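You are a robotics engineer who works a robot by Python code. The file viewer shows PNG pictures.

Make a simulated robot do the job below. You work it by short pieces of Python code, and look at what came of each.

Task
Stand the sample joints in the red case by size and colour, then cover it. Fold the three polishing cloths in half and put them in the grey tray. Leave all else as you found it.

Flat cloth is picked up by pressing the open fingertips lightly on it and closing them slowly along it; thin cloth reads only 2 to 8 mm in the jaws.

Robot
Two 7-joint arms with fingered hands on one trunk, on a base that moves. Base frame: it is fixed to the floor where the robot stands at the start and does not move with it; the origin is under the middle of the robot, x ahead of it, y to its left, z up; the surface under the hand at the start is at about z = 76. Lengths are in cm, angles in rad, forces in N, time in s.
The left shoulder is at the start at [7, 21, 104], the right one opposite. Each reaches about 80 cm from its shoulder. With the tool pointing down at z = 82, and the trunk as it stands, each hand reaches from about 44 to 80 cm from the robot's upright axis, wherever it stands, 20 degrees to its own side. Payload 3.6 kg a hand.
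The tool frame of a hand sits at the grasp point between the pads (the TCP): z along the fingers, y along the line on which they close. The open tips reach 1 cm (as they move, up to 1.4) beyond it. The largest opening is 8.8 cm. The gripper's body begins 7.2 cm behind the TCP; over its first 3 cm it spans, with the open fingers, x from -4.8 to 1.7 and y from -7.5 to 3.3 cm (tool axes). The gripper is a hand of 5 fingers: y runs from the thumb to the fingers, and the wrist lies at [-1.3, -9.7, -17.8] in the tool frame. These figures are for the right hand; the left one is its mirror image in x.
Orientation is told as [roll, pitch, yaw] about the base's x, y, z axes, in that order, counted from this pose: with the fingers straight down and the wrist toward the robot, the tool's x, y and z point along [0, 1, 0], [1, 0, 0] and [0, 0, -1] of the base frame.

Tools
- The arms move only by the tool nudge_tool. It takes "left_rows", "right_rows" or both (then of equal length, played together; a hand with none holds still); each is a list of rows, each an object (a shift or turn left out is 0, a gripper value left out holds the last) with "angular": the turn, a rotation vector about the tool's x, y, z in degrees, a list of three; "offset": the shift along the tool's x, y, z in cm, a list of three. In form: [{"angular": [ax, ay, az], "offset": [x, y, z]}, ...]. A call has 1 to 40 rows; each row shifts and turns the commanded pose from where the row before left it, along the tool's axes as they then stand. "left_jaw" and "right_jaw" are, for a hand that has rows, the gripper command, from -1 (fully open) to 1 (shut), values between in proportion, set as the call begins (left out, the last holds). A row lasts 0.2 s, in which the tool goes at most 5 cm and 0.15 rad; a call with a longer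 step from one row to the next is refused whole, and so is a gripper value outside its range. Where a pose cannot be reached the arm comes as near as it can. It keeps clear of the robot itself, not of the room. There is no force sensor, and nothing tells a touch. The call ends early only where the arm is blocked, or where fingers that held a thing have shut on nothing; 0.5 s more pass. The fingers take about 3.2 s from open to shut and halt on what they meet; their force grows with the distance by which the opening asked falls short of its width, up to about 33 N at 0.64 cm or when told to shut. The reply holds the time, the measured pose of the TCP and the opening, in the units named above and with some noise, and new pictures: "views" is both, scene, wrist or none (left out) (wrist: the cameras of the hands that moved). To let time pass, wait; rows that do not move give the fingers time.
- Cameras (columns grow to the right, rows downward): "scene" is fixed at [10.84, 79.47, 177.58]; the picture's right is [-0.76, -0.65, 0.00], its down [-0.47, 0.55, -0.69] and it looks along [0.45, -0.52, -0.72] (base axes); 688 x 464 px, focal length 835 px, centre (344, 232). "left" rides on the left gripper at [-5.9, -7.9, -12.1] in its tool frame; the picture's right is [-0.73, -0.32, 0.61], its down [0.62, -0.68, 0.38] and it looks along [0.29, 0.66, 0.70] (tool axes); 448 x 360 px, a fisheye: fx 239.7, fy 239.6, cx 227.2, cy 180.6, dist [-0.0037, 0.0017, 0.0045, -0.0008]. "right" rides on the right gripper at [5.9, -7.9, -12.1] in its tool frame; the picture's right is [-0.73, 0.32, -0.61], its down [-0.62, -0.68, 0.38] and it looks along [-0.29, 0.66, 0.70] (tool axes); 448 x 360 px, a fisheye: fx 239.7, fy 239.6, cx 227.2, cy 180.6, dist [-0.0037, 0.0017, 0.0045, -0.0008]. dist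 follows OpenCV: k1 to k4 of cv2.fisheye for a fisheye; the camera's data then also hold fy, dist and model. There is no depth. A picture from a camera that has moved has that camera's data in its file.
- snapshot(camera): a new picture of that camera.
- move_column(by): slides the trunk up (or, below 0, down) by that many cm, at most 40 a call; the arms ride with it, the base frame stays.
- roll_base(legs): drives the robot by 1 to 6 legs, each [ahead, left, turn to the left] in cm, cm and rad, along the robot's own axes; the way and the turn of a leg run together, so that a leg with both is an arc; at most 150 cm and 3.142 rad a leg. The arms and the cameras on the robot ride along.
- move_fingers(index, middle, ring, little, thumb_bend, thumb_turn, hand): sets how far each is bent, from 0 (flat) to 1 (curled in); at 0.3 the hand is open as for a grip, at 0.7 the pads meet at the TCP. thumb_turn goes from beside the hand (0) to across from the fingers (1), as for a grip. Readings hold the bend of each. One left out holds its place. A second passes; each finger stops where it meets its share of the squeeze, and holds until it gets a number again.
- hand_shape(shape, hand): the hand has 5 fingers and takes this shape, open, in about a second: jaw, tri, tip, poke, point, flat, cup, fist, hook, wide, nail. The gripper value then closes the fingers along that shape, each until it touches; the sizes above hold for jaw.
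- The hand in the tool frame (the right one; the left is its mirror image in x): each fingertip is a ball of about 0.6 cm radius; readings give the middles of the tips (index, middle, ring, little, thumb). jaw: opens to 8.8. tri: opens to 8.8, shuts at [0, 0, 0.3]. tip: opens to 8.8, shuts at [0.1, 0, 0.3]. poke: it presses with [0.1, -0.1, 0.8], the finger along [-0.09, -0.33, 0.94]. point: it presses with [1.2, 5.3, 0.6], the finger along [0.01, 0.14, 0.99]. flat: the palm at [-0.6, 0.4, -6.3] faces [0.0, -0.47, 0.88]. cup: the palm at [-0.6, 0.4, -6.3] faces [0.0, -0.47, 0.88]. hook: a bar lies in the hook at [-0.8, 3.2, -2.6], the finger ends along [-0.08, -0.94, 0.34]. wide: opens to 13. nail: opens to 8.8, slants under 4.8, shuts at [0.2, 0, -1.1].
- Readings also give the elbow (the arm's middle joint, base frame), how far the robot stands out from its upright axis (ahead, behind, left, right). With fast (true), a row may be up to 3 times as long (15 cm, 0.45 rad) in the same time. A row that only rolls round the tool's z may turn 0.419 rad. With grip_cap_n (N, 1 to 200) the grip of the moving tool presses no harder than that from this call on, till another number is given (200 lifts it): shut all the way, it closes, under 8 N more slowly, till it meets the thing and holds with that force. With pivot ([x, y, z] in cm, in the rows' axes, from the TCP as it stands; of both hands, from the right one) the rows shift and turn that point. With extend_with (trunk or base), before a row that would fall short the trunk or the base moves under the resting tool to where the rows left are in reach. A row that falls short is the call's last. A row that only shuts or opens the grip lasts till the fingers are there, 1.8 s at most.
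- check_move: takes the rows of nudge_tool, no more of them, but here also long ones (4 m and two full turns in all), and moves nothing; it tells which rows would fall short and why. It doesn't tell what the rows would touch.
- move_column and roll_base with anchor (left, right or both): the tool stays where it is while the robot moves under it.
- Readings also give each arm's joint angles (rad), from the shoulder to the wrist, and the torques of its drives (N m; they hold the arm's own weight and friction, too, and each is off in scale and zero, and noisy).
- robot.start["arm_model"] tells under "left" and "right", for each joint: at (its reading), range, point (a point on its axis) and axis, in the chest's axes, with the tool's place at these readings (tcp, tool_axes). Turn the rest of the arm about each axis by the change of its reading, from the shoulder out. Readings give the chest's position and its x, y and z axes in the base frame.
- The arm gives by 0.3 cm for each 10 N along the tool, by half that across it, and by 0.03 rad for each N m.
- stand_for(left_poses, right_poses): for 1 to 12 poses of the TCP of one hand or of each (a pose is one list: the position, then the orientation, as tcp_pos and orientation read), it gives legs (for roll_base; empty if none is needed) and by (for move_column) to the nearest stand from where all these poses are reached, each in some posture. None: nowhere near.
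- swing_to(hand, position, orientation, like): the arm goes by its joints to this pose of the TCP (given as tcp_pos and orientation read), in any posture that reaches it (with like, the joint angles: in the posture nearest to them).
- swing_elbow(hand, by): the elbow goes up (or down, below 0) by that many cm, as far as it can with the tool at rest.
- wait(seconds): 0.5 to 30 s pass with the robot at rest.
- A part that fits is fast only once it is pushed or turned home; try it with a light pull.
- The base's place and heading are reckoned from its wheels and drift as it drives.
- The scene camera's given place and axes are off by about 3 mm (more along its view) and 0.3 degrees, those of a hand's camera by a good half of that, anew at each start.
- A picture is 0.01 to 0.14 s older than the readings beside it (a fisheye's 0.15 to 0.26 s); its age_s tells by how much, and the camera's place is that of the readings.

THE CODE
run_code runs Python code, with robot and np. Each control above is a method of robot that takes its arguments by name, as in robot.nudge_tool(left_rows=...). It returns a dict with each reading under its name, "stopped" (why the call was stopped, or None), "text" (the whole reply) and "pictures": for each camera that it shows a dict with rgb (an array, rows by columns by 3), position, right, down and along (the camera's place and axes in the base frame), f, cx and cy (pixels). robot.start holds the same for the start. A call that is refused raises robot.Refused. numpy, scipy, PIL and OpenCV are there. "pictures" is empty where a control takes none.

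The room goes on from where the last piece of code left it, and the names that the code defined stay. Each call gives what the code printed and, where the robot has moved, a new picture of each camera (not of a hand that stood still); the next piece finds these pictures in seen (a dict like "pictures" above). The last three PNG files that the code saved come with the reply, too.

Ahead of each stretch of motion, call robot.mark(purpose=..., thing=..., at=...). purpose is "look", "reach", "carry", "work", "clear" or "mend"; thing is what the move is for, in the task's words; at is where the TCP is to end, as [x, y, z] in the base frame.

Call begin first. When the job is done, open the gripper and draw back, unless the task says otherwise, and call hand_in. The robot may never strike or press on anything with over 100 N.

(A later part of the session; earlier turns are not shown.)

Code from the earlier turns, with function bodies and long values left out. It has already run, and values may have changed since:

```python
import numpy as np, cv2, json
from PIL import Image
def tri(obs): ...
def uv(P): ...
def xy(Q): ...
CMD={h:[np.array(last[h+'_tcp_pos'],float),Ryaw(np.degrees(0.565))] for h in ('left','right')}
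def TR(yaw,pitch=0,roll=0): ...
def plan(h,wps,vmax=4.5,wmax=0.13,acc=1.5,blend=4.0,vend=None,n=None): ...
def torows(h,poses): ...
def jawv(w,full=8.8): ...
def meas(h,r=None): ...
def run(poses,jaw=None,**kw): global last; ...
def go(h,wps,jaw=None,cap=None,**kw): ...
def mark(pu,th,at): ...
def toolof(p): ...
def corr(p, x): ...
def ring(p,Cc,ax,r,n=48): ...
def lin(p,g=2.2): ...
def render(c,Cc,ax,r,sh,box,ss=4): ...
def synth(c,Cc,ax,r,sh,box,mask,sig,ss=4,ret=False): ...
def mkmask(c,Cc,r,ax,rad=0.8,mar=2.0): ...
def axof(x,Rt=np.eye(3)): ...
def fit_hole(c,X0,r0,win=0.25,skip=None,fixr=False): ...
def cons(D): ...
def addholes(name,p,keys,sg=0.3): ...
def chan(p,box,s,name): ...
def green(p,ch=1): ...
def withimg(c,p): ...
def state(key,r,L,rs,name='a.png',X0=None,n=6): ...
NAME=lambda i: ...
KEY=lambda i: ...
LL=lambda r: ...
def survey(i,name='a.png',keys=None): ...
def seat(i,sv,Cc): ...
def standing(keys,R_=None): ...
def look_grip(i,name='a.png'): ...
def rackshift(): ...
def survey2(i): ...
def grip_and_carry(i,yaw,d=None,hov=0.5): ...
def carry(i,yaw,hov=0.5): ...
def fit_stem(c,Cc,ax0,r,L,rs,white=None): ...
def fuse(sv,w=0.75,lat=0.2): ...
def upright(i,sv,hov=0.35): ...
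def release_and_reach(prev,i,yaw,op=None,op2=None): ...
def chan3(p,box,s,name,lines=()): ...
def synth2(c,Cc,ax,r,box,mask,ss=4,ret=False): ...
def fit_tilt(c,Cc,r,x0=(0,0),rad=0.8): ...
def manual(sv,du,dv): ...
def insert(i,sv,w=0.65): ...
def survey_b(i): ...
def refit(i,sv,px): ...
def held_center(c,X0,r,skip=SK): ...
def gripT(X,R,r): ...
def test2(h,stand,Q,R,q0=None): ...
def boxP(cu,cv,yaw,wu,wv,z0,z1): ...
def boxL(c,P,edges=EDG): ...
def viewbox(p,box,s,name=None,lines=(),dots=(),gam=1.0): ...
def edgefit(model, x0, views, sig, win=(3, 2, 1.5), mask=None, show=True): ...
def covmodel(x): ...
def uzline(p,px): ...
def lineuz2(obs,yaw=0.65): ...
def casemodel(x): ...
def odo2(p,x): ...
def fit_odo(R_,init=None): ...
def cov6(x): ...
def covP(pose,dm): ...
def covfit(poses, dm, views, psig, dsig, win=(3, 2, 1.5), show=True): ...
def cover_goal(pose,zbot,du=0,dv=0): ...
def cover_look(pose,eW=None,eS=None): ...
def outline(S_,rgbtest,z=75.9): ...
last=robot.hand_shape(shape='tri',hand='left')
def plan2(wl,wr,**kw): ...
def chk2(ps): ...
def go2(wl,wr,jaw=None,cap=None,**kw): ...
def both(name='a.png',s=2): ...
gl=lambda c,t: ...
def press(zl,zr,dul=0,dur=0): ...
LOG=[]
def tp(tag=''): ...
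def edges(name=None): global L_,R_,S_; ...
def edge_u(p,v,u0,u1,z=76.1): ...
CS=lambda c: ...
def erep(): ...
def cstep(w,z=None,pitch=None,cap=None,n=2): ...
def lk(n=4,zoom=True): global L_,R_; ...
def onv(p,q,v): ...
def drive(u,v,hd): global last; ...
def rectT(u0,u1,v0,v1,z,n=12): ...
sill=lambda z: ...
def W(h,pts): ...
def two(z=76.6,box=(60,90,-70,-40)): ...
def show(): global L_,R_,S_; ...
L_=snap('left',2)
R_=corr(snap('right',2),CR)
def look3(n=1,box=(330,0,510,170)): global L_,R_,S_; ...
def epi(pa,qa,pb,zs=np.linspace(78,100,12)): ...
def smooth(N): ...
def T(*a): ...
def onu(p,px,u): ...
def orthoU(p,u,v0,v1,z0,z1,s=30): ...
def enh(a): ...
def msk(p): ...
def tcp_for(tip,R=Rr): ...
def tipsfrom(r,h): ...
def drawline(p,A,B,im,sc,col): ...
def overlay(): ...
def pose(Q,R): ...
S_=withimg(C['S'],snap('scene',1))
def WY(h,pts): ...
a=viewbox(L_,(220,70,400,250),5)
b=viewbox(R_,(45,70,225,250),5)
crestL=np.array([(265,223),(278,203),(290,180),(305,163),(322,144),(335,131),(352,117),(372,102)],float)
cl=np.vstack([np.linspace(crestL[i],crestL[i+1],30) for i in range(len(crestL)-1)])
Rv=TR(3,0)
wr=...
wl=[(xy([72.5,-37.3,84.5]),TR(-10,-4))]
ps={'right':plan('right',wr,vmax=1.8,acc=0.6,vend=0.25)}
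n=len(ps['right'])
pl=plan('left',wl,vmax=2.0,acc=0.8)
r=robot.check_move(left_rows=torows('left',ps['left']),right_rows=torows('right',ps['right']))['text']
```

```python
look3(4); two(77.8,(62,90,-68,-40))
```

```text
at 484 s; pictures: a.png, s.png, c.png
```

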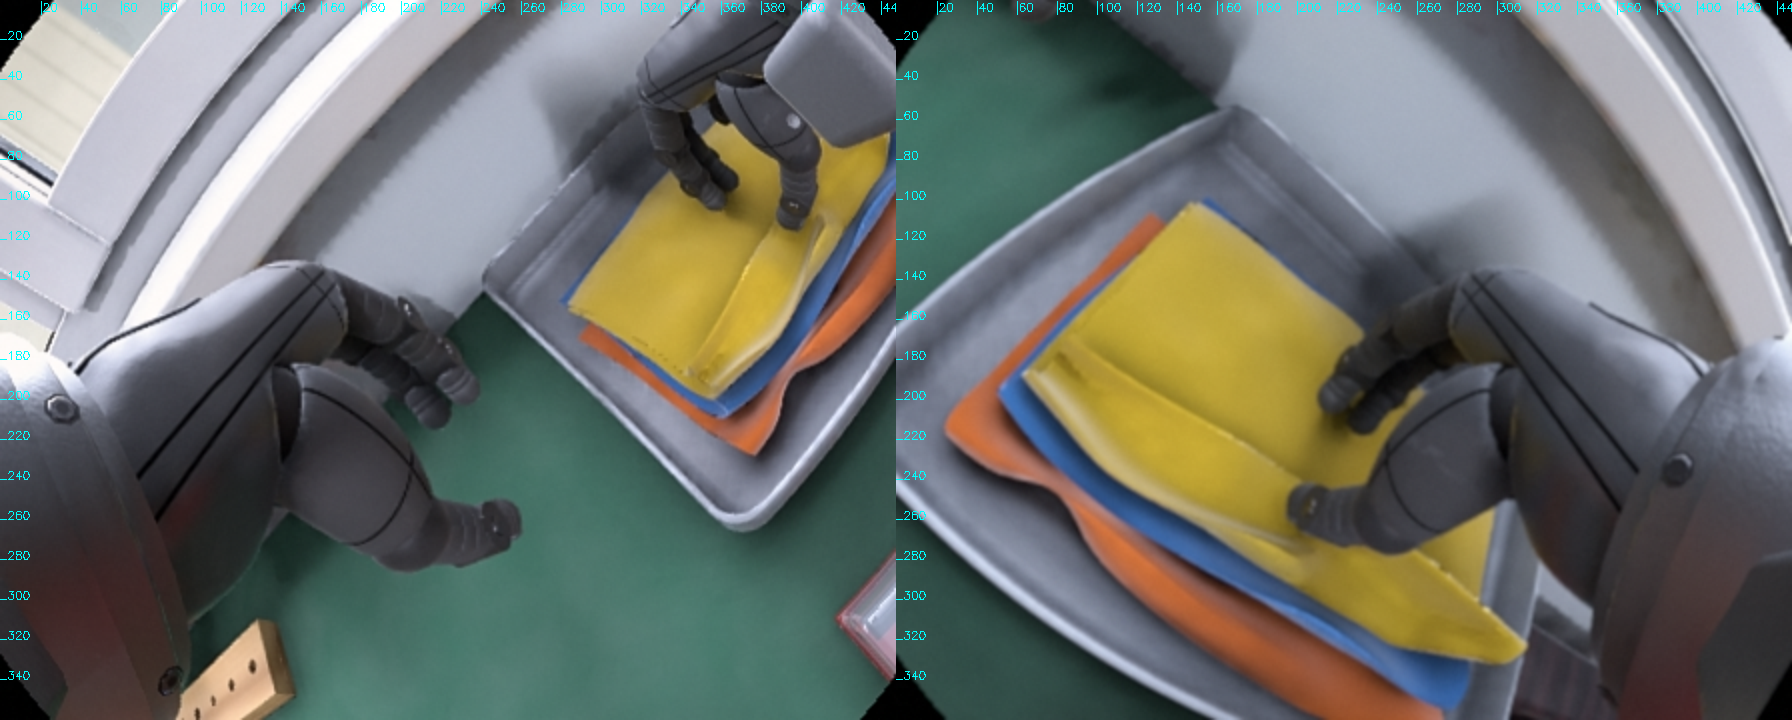

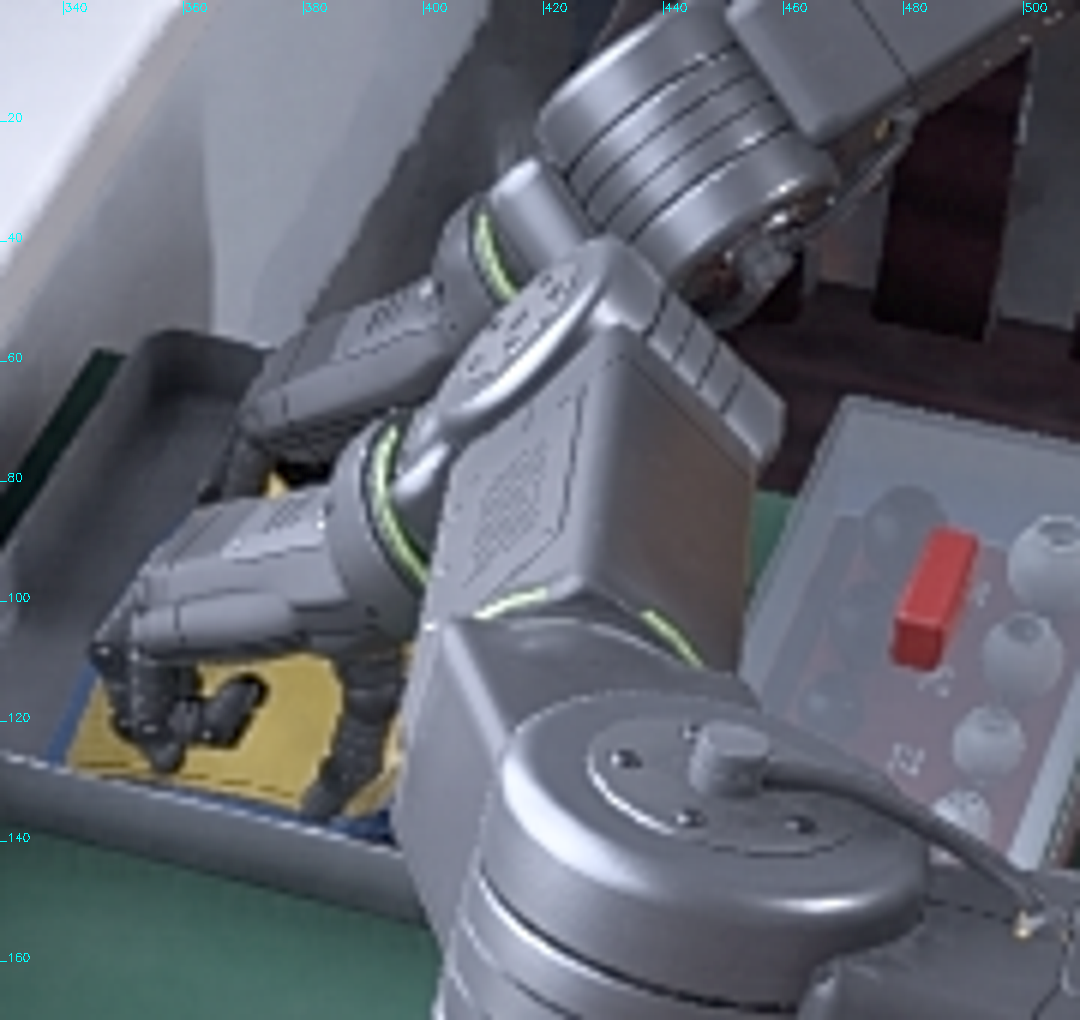

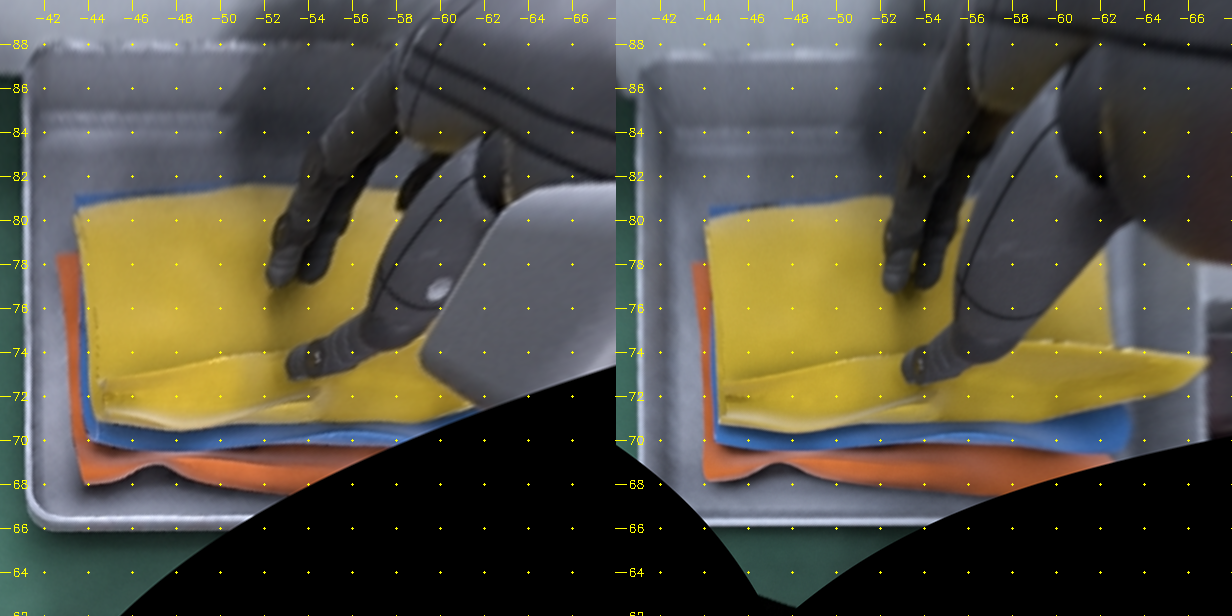

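```python
f=np.array(last['right_fingertips'])
p=CMD['right'][0]
print(uv(p))
for pit in (0,3,-3):
    R=TR(3,pit)
    print(pit, uv((R@f[[0,1,4]].T).T+p))
for t,d in LOG[-8:]:
    print(t,d['right_width'],np.array(d['right_fingertips'])[[0,1,4]].tolist(),d['right_tcp_pos'])
```

```text
[ 75.1 -53.3  78.5]
0 [[ 76.97 -52.5   78.23]
 [ 77.04 -53.86  78.3 ]
 [ 73.02 -53.38  78.26]]
3 [[ 76.95 -52.5   78.13]
 [ 77.03 -53.86  78.2 ]
 [ 73.01 -53.38  78.37]]
-3 [[ 76.98 -52.5   78.33]
 [ 77.05 -53.86  78.4 ]
 [ 73.04 -53.38  78.15]]
hover yellow 2 4.2 [[0.64, 2.68, 0.27], [-0.69, 2.62, 0.26], [-0.03, -2.81, 0.19]] [54.82, 25.74, 78.91]
press yellow 2 4.2 [[0.64, 2.68, 0.27], [-0.69, 2.62, 0.26], [-0.03, -2.81, 0.19]] [54.83, 25.69, 77.06]
close yellow 2 0.32 [[0.6, 0.3, 0.27], [-0.7, -0.2, 0.29], [0.12, -1.39, 0.18]] [55.17, 25.82, 77.06]
lift yellow 2 0.0 [[0.62, 0.14, 0.34], [-0.63, -0.21, 0.34], [0.15, -1.4, 0.31]] [55.26, 25.86, 81.07]
hang yellow 0.0 [[0.62, 0.14, 0.34], [-0.63, -0.21, 0.34], [0.06, -1.33, 0.24]] [80.09, -9.84, 93.48]
taut 0.0 [[0.62, 0.14, 0.34], [-0.63, -0.21, 0.34], [0.06, -1.33, 0.24]] [80.21, -10.09, 93.48]
astride 2.83 [[0.7, 1.91, 0.27], [-0.66, 1.91, 0.2], [0.03, -2.08, 0.24]] [88.81, -24.41, 78.57]
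now 2.83 [[0.7, 1.91, 0.27], [-0.66, 1.91, 0.2], [0.03, -2.08, 0.24]] [88.81, -24.41, 78.57]
at 484 s; pictures: none, as the robot has not moved
```

```python
mark('work','yellow polishing cloth',xy([75.1,-53.3,78.3]))
go('right',[(xy([75.1,-53.3,78.25]),TR(3,3))],n=2)
tp('pin'); print(uv(meas('right')[0]))
lk(3,False); two(77.8,(62,90,-68,-40))
```

```text
right t 484.3 stop None uv [ 75.12 -53.27  78.32] err [0.02 0.03 0.07] rot err [0.11 0.03 0.08] w 2.83 chest z 103.95
   tips [[0.7, 1.91, 0.27], [-0.66, 1.91, 0.2], [-2.16, -0.54, -4.6], [-2.97, -0.65, -5.29], [0.03, -2.08, 0.24]] q [1.77, 0.792, -2.082, 1.658, -2.011, 0.815, -2.08] tau [10.84, -2.46, 6.71, -2.17, -0.27, -0.2, -0.05]
left w 3.67 bend [0.53, 0.54, 0.95, 0.96, 0.52, 1.0] | idx [ 74.82 -38.44  84.36] mid [ 74.94 -37.04  84.43] th [ 70.09 -36.9   84.13] | tool z [0.33 0.25 0.22] y [ 2.45  2.33 -2.48]
right w 2.83 bend [0.58, 0.58, 0.95, 0.96, 0.57, 1.0] | idx [ 76.98 -52.46  77.95] mid [ 77.05 -53.82  78.02] th [ 73.03 -53.35  78.19] | tool z [0.27 0.2  0.24] y [ 1.91  1.91 -2.08]
[ 75.12 -53.27  78.32]
at 484 s; pictures: scene, right, a.png, c.png
```

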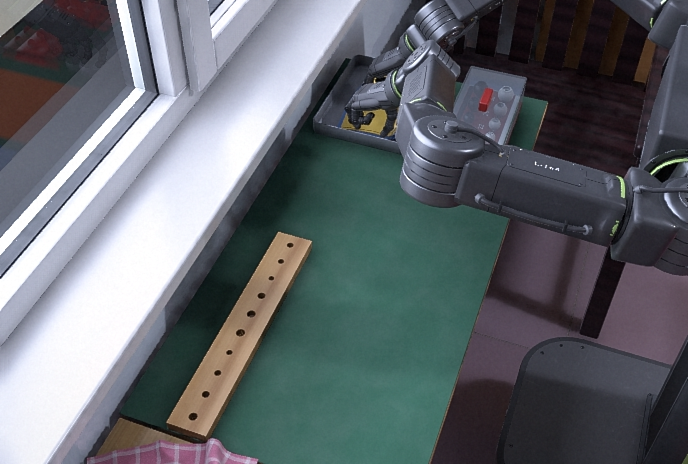

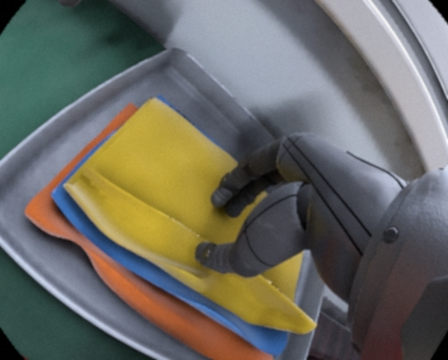

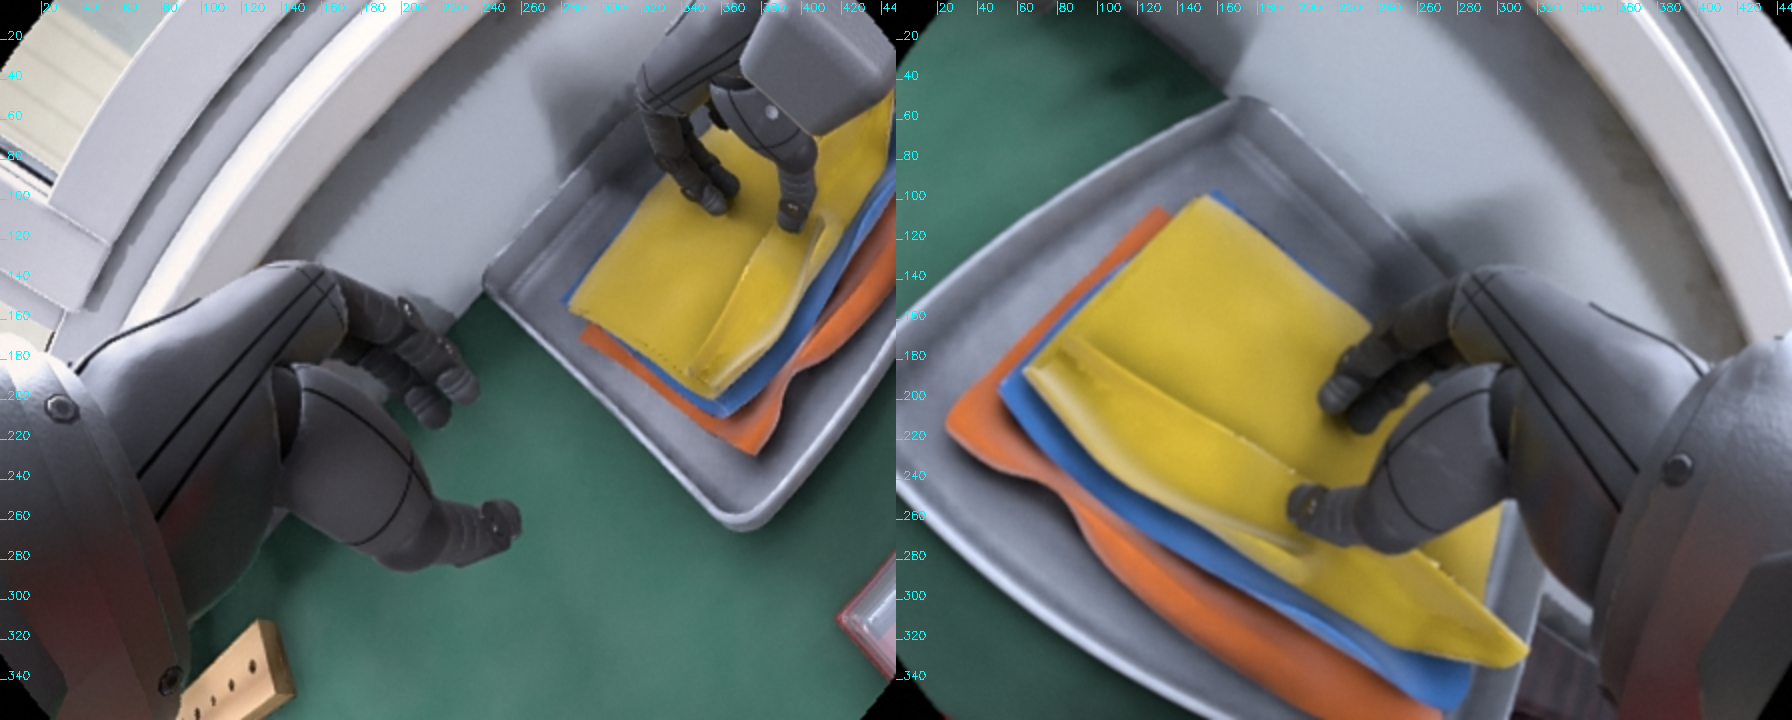

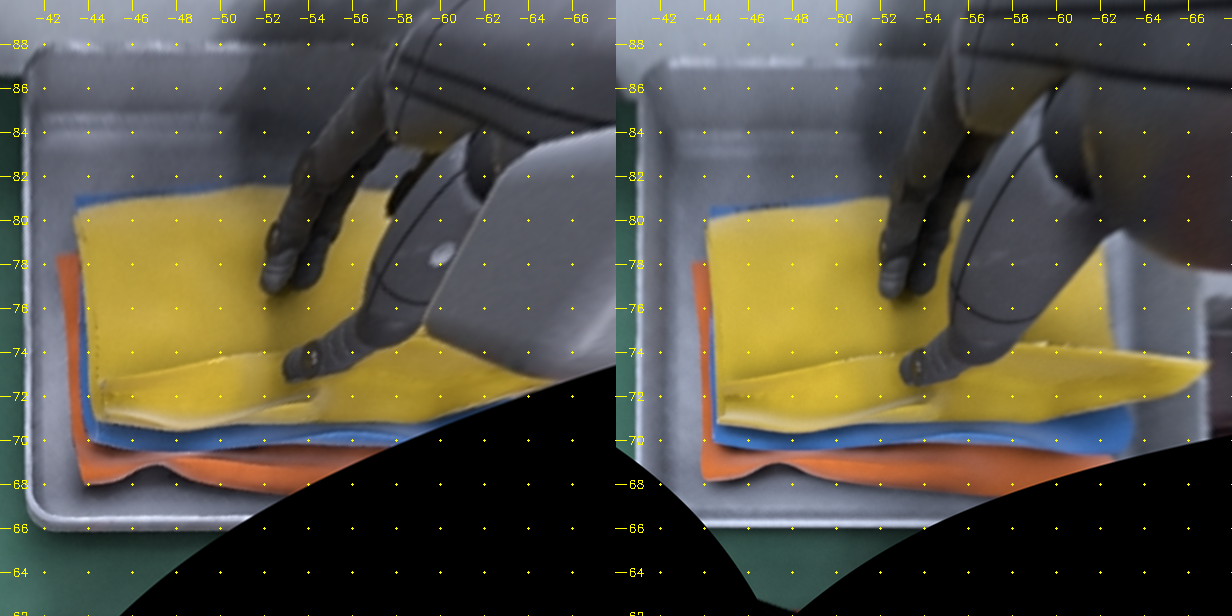

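```python
go('right',[(xy([75.1,-53.3,77.95]),TR(3,3))],n=2)
tp('pin2'); print(uv(meas('right')[0]))
lk(3,False)
```

```text
right t 485.1 stop None uv [ 75.15 -53.28  78.  ] err [0.05 0.02 0.05] rot err [ 0.11  0.03 -0.03] w 2.83 chest z 103.95
   tips [[0.7, 1.91, 0.27], [-0.66, 1.91, 0.2], [-2.16, -0.54, -4.6], [-2.97, -0.65, -5.29], [0.03, -2.08, 0.24]] q [1.763, 0.789, -2.082, 1.655, -2.018, 0.81, -2.075] tau [9.9, -2.59, 6.08, -1.88, -0.2, -0.38, -0.04]
left w 3.67 bend [0.53, 0.54, 0.95, 0.96, 0.52, 1.0] | idx [ 74.8  -38.44  84.37] mid [ 74.92 -37.04  84.44] th [ 70.07 -36.91  84.14] | tool z [0.33 0.25 0.22] y [ 2.45  2.33 -2.48]
right w 2.83 bend [0.58, 0.58, 0.95, 0.96, 0.57, 1.0] | idx [ 77.01 -52.48  77.63] mid [ 77.08 -53.84  77.7 ] th [ 73.06 -53.35  77.87] | tool z [0.27 0.2  0.24] y [ 1.91  1.91 -2.08]
[ 75.15 -53.28  78.  ]
at 485 s; pictures: scene, right, a.png
```

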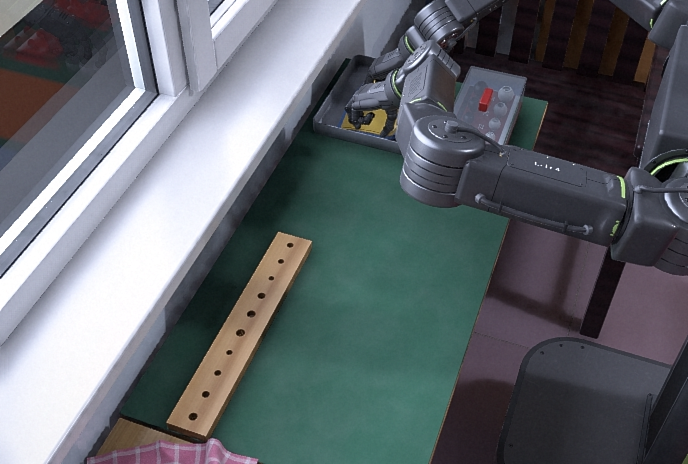

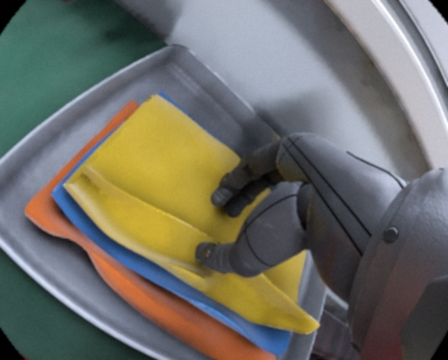

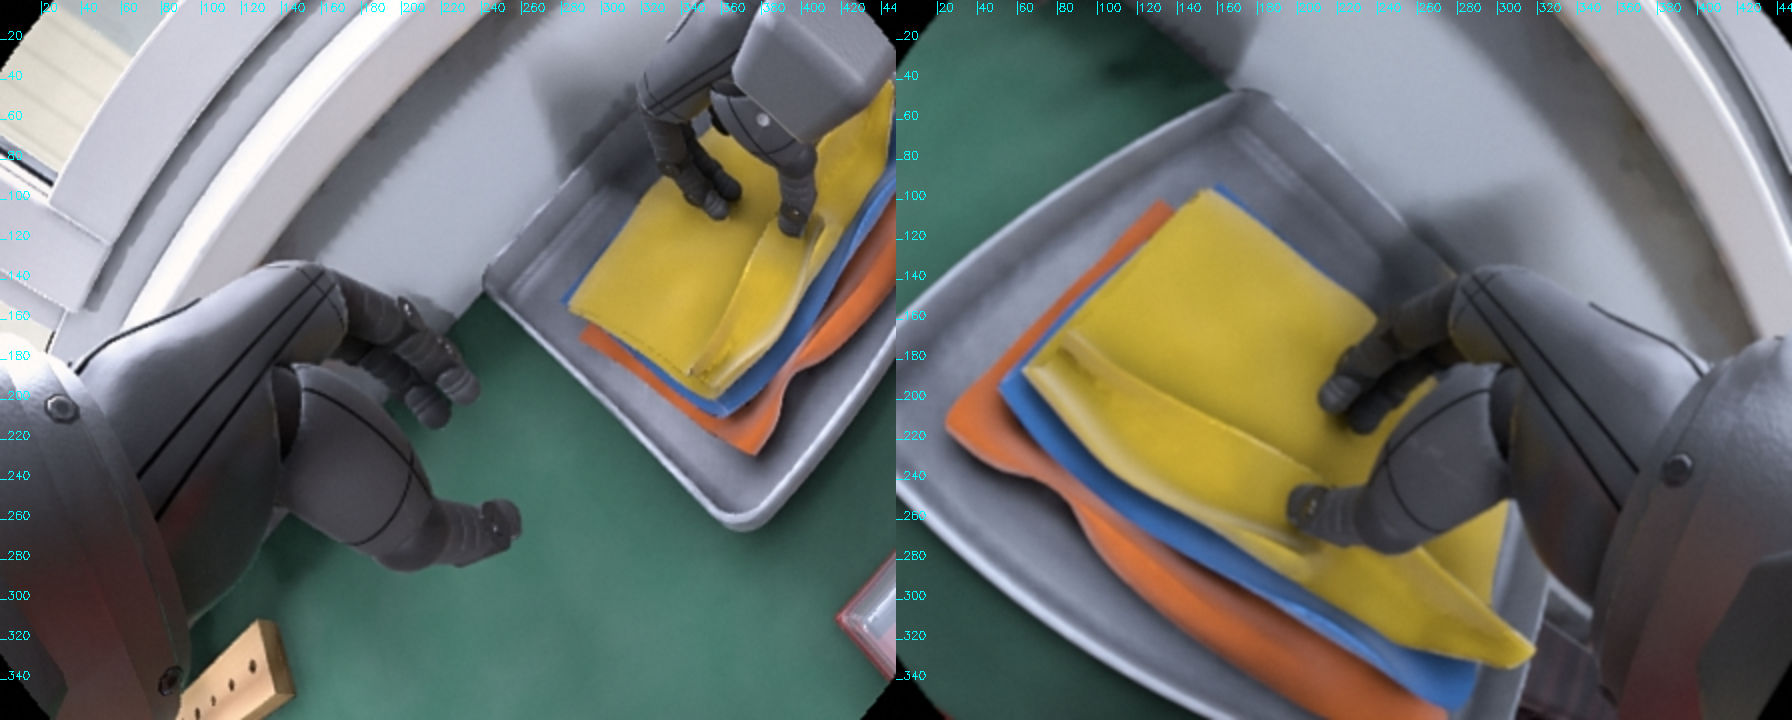

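```python
mark('work','yellow polishing cloth',xy([73.9,-53.36,77.85]))
p0=CMD['right'][0].copy(); R=TR(3,3); p1=xy([73.9,-53.36,77.85])
ps=[(p0+(p1-p0)*t,R) for t in (0.2,0.45,0.7,0.9,1.0)]
run({'right':ps},jawv(5.2))
tp('stroke'); 
lk(3,False); two(77.4,(62,90,-68,-40))
```

```text
right t 486.8 stop None uv [ 73.93 -53.38  77.98] err [ 0.03 -0.02  0.13] rot err [ 0.14 -0.03 -0.03] w 4.34 chest z 103.95
   tips [[0.7, 3.13, 0.25], [-0.68, 3.02, 0.26], [-2.13, -0.61, -4.84], [-3.04, -0.53, -5.4], [-0.04, -2.18, 0.16]] q [1.768, 0.822, -2.086, 1.714, -2.056, 0.826, -2.039] tau [9.14, -2.21, 4.91, -1.5, 0.16, 0.0, 0.0]
left w 3.67 bend [0.53, 0.54, 0.95, 0.96, 0.52, 1.0] | idx [ 74.81 -38.45  84.36] mid [ 74.93 -37.05  84.43] th [ 70.08 -36.91  84.13] | tool z [0.33 0.25 0.22] y [ 2.45  2.33 -2.48]
right w 4.34 bend [0.47, 0.49, 0.97, 0.98, 0.55, 1.0] | idx [ 77.   -52.52  77.57] mid [ 76.96 -53.91  77.57] th [ 71.75 -53.54  77.93] | tool z [0.25 0.26 0.16] y [ 3.13  3.02 -2.18]
at 487 s; pictures: scene, right, a.png, c.png
```

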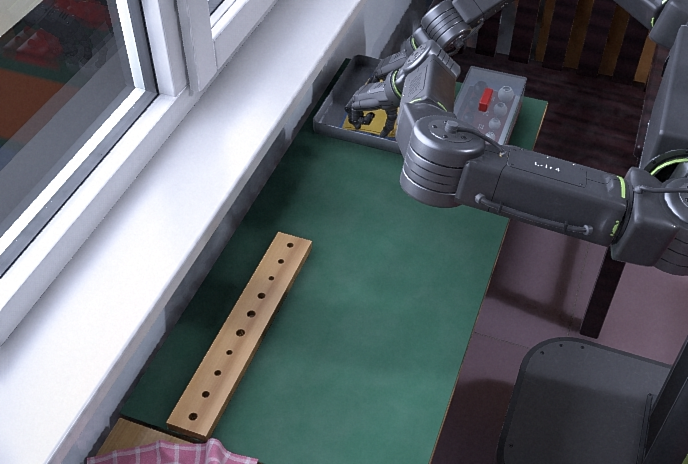

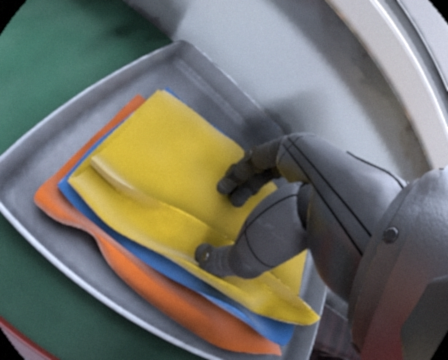

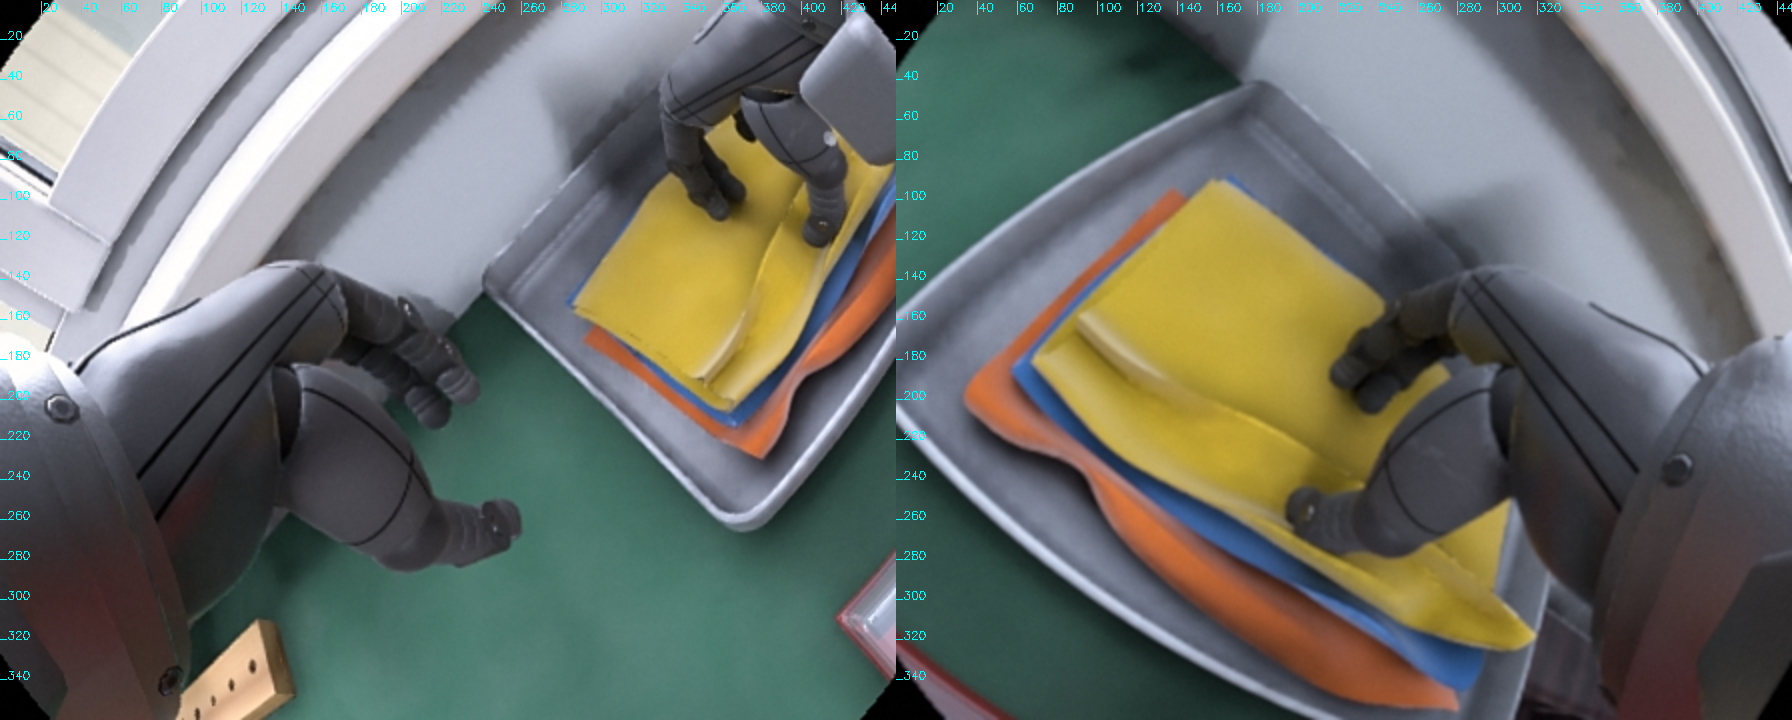

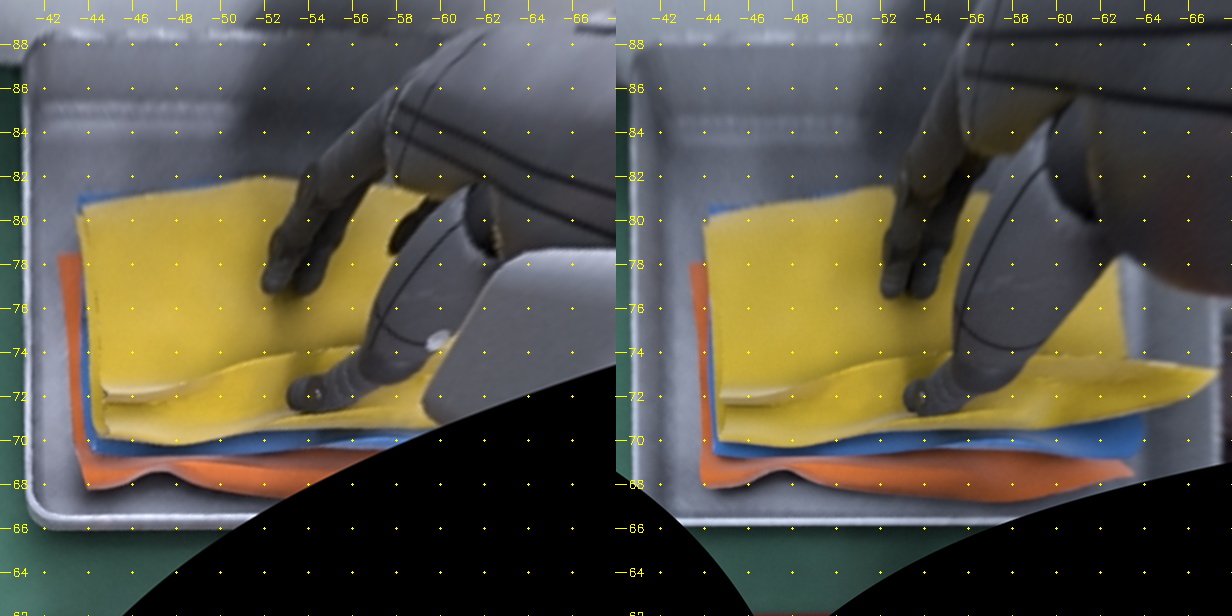

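```python
mark('work','yellow polishing cloth',xy([73.25,-53.39,77.95]))
p0=CMD['right'][0].copy(); p1=xy([73.25,-53.39,77.95])
ps=[(p0+(p1-p0)*t,TR(3,3+t)) for t in (0.3,0.65,0.9,1.0)]
run({'right':ps},jawv(6.5))
tp('stroke2'); 
lk(3,False); two(77.4,(62,90,-68,-40))
```

```text
right t 488.4 stop None uv [ 73.29 -53.38  78.03] err [0.04 0.01 0.08] rot err [ 0.  -0.3  0.1] w 6.72 chest z 103.95
   tips [[0.69, 4.05, 0.31], [-0.64, 4.07, 0.27], [-2.03, -0.56, -4.59], [-3.17, -0.71, -5.21], [-0.07, -3.82, 0.35]] q [1.775, 0.827, -2.087, 1.731, -2.044, 0.841, -2.044] tau [9.08, -2.77, 4.21, -1.66, -0.07, 0.0, -0.03]
left w 3.67 bend [0.53, 0.54, 0.95, 0.96, 0.52, 1.0] | idx [ 74.78 -38.44  84.38] mid [ 74.9  -37.04  84.45] th [ 70.05 -36.9   84.15] | tool z [0.33 0.25 0.22] y [ 2.45  2.33 -2.48]
right w 6.72 bend [0.38, 0.39, 0.95, 0.96, 0.4, 0.99] | idx [ 77.27 -52.47  77.46] mid [ 77.37 -53.8   77.5 ] th [ 69.47 -53.65  77.93] | tool z [0.31 0.27 0.35] y [ 4.05  4.07 -3.82]
at 488 s; pictures: scene, right, a.png, c.png
```

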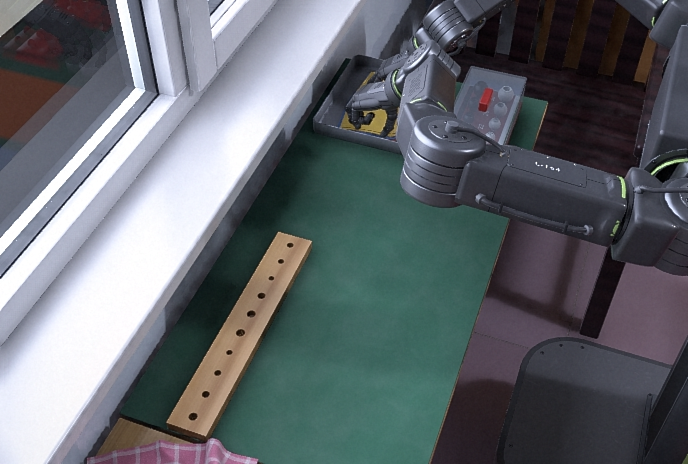

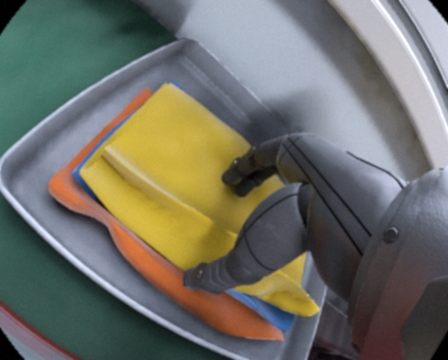

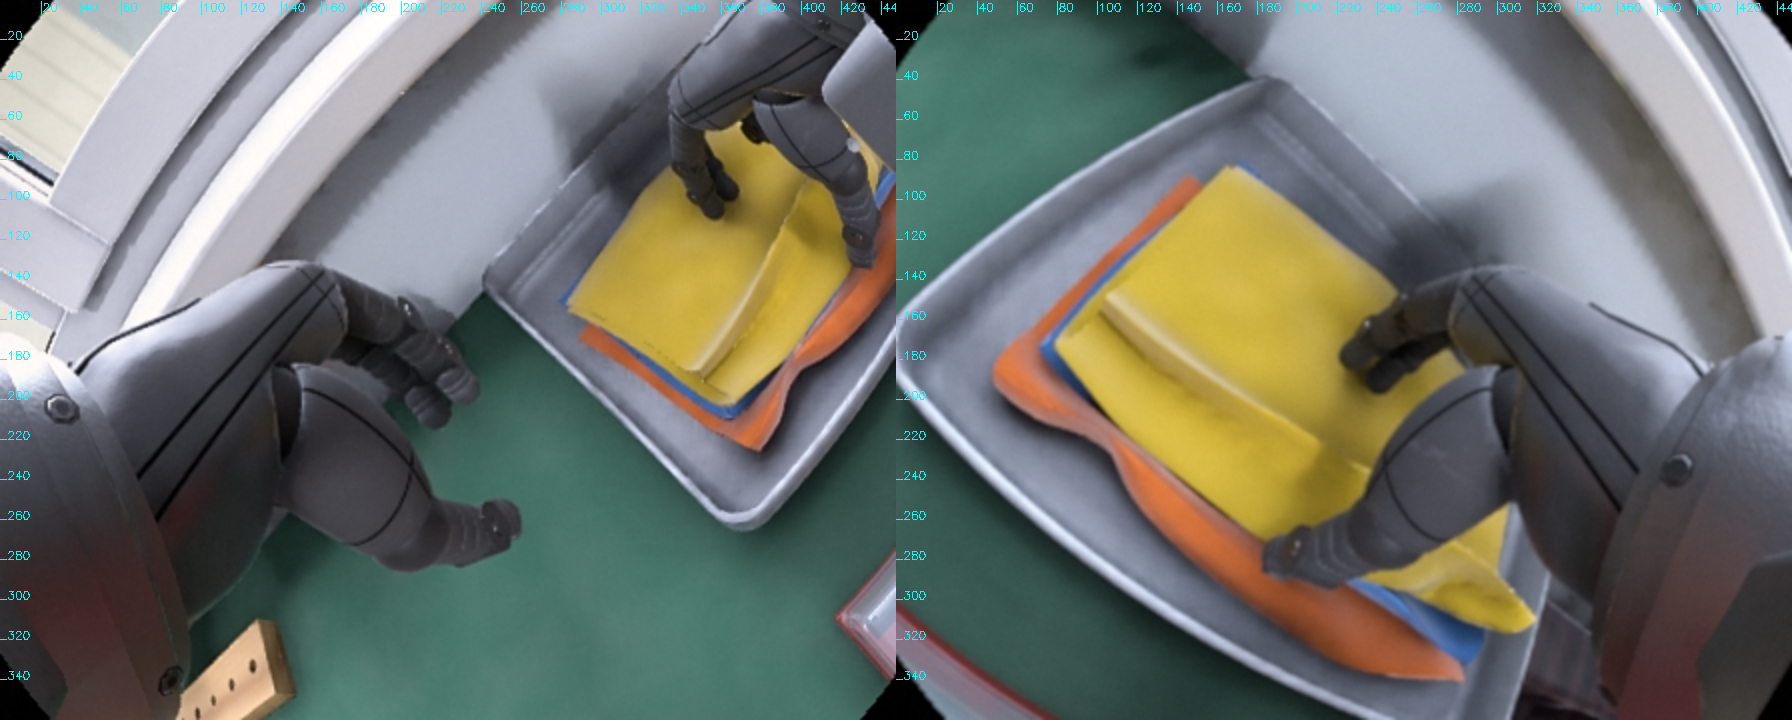

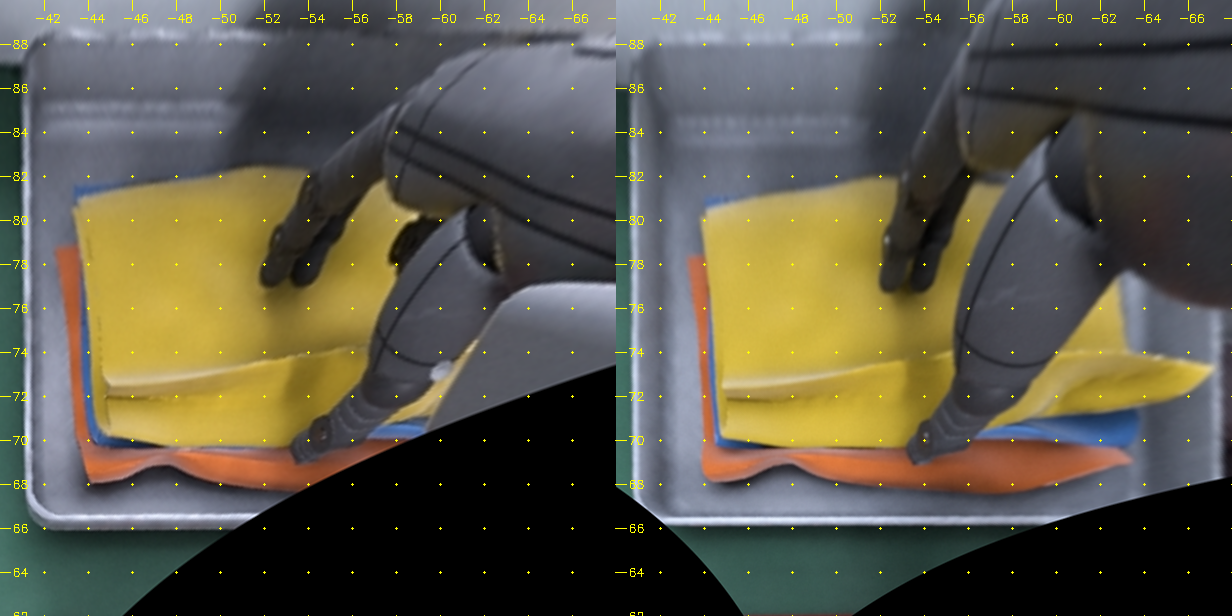

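```python
mark('clear','yellow polishing cloth',xy([72.5,-54.5,84.0]))
go('right',[(xy([73.25,-53.39,80.0]),TR(3,3),1.0),(xy([72.5,-54.5,84.0]),TR(3,0))],acc=0.7)
lk(3,False); two(77.4,(62,90,-68,-40))
```

```text
right t 490.0 stop None uv [ 72.51 -54.54  84.01] err [ 0.01 -0.04  0.01] rot err [0.31 0.01 0.09] w 6.33 chest z 103.95
   tips [[0.74, 3.8, 0.29], [-0.77, 3.84, 0.31], [-2.1, -0.61, -4.7], [-2.97, -0.71, -5.19], [-0.07, -3.93, 0.24]] q [1.887, 0.934, -2.046, 1.848, -2.026, 0.909, -2.075] tau [9.17, -3.05, 6.81, -1.5, -0.39, -0.44, 0.05]
at 490 s; pictures: scene, right, a.png, c.png
```

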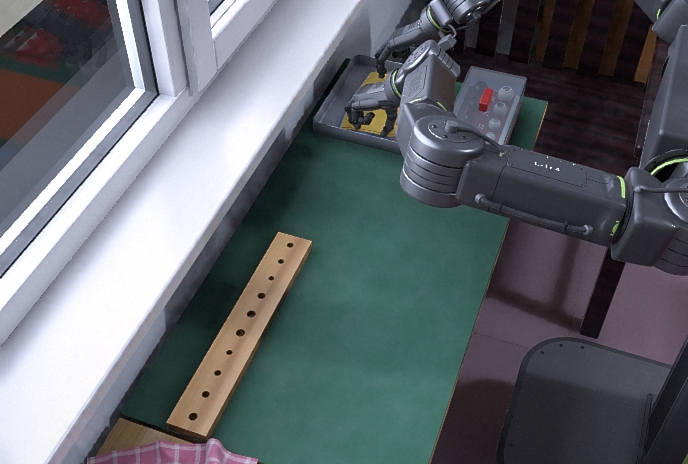

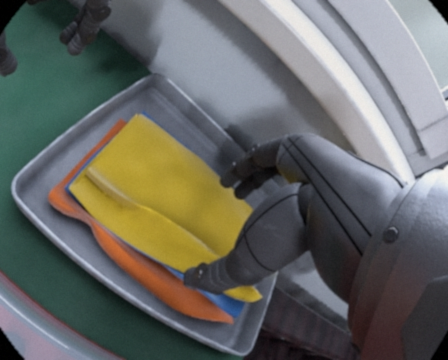

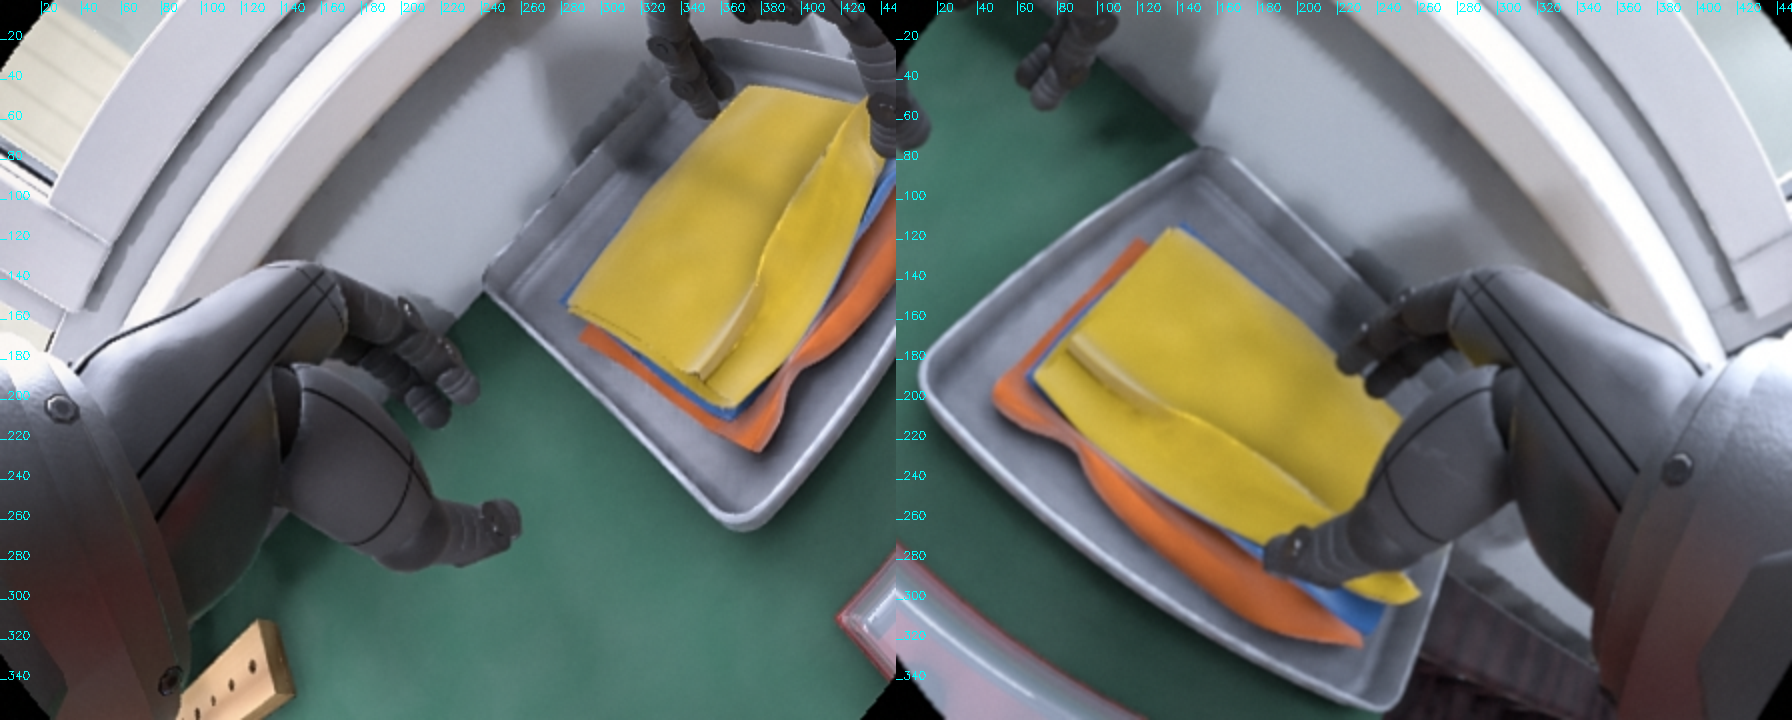

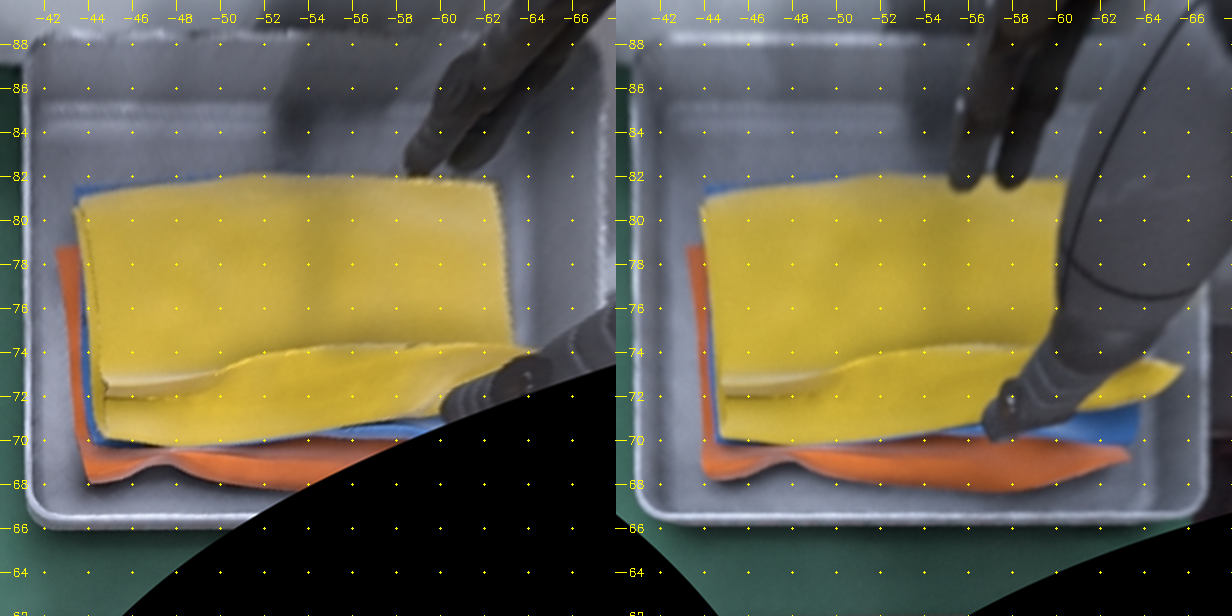

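```python
lk(6,False)
a=viewbox(L_,(330,30,448,210),6,gam=0.9); b=viewbox(R_,(60,150,280,330),6,gam=0.9)
Image.fromarray(np.hstack([a,b])).save('b.png')
```

```text
at 490 s; pictures: a.png
```

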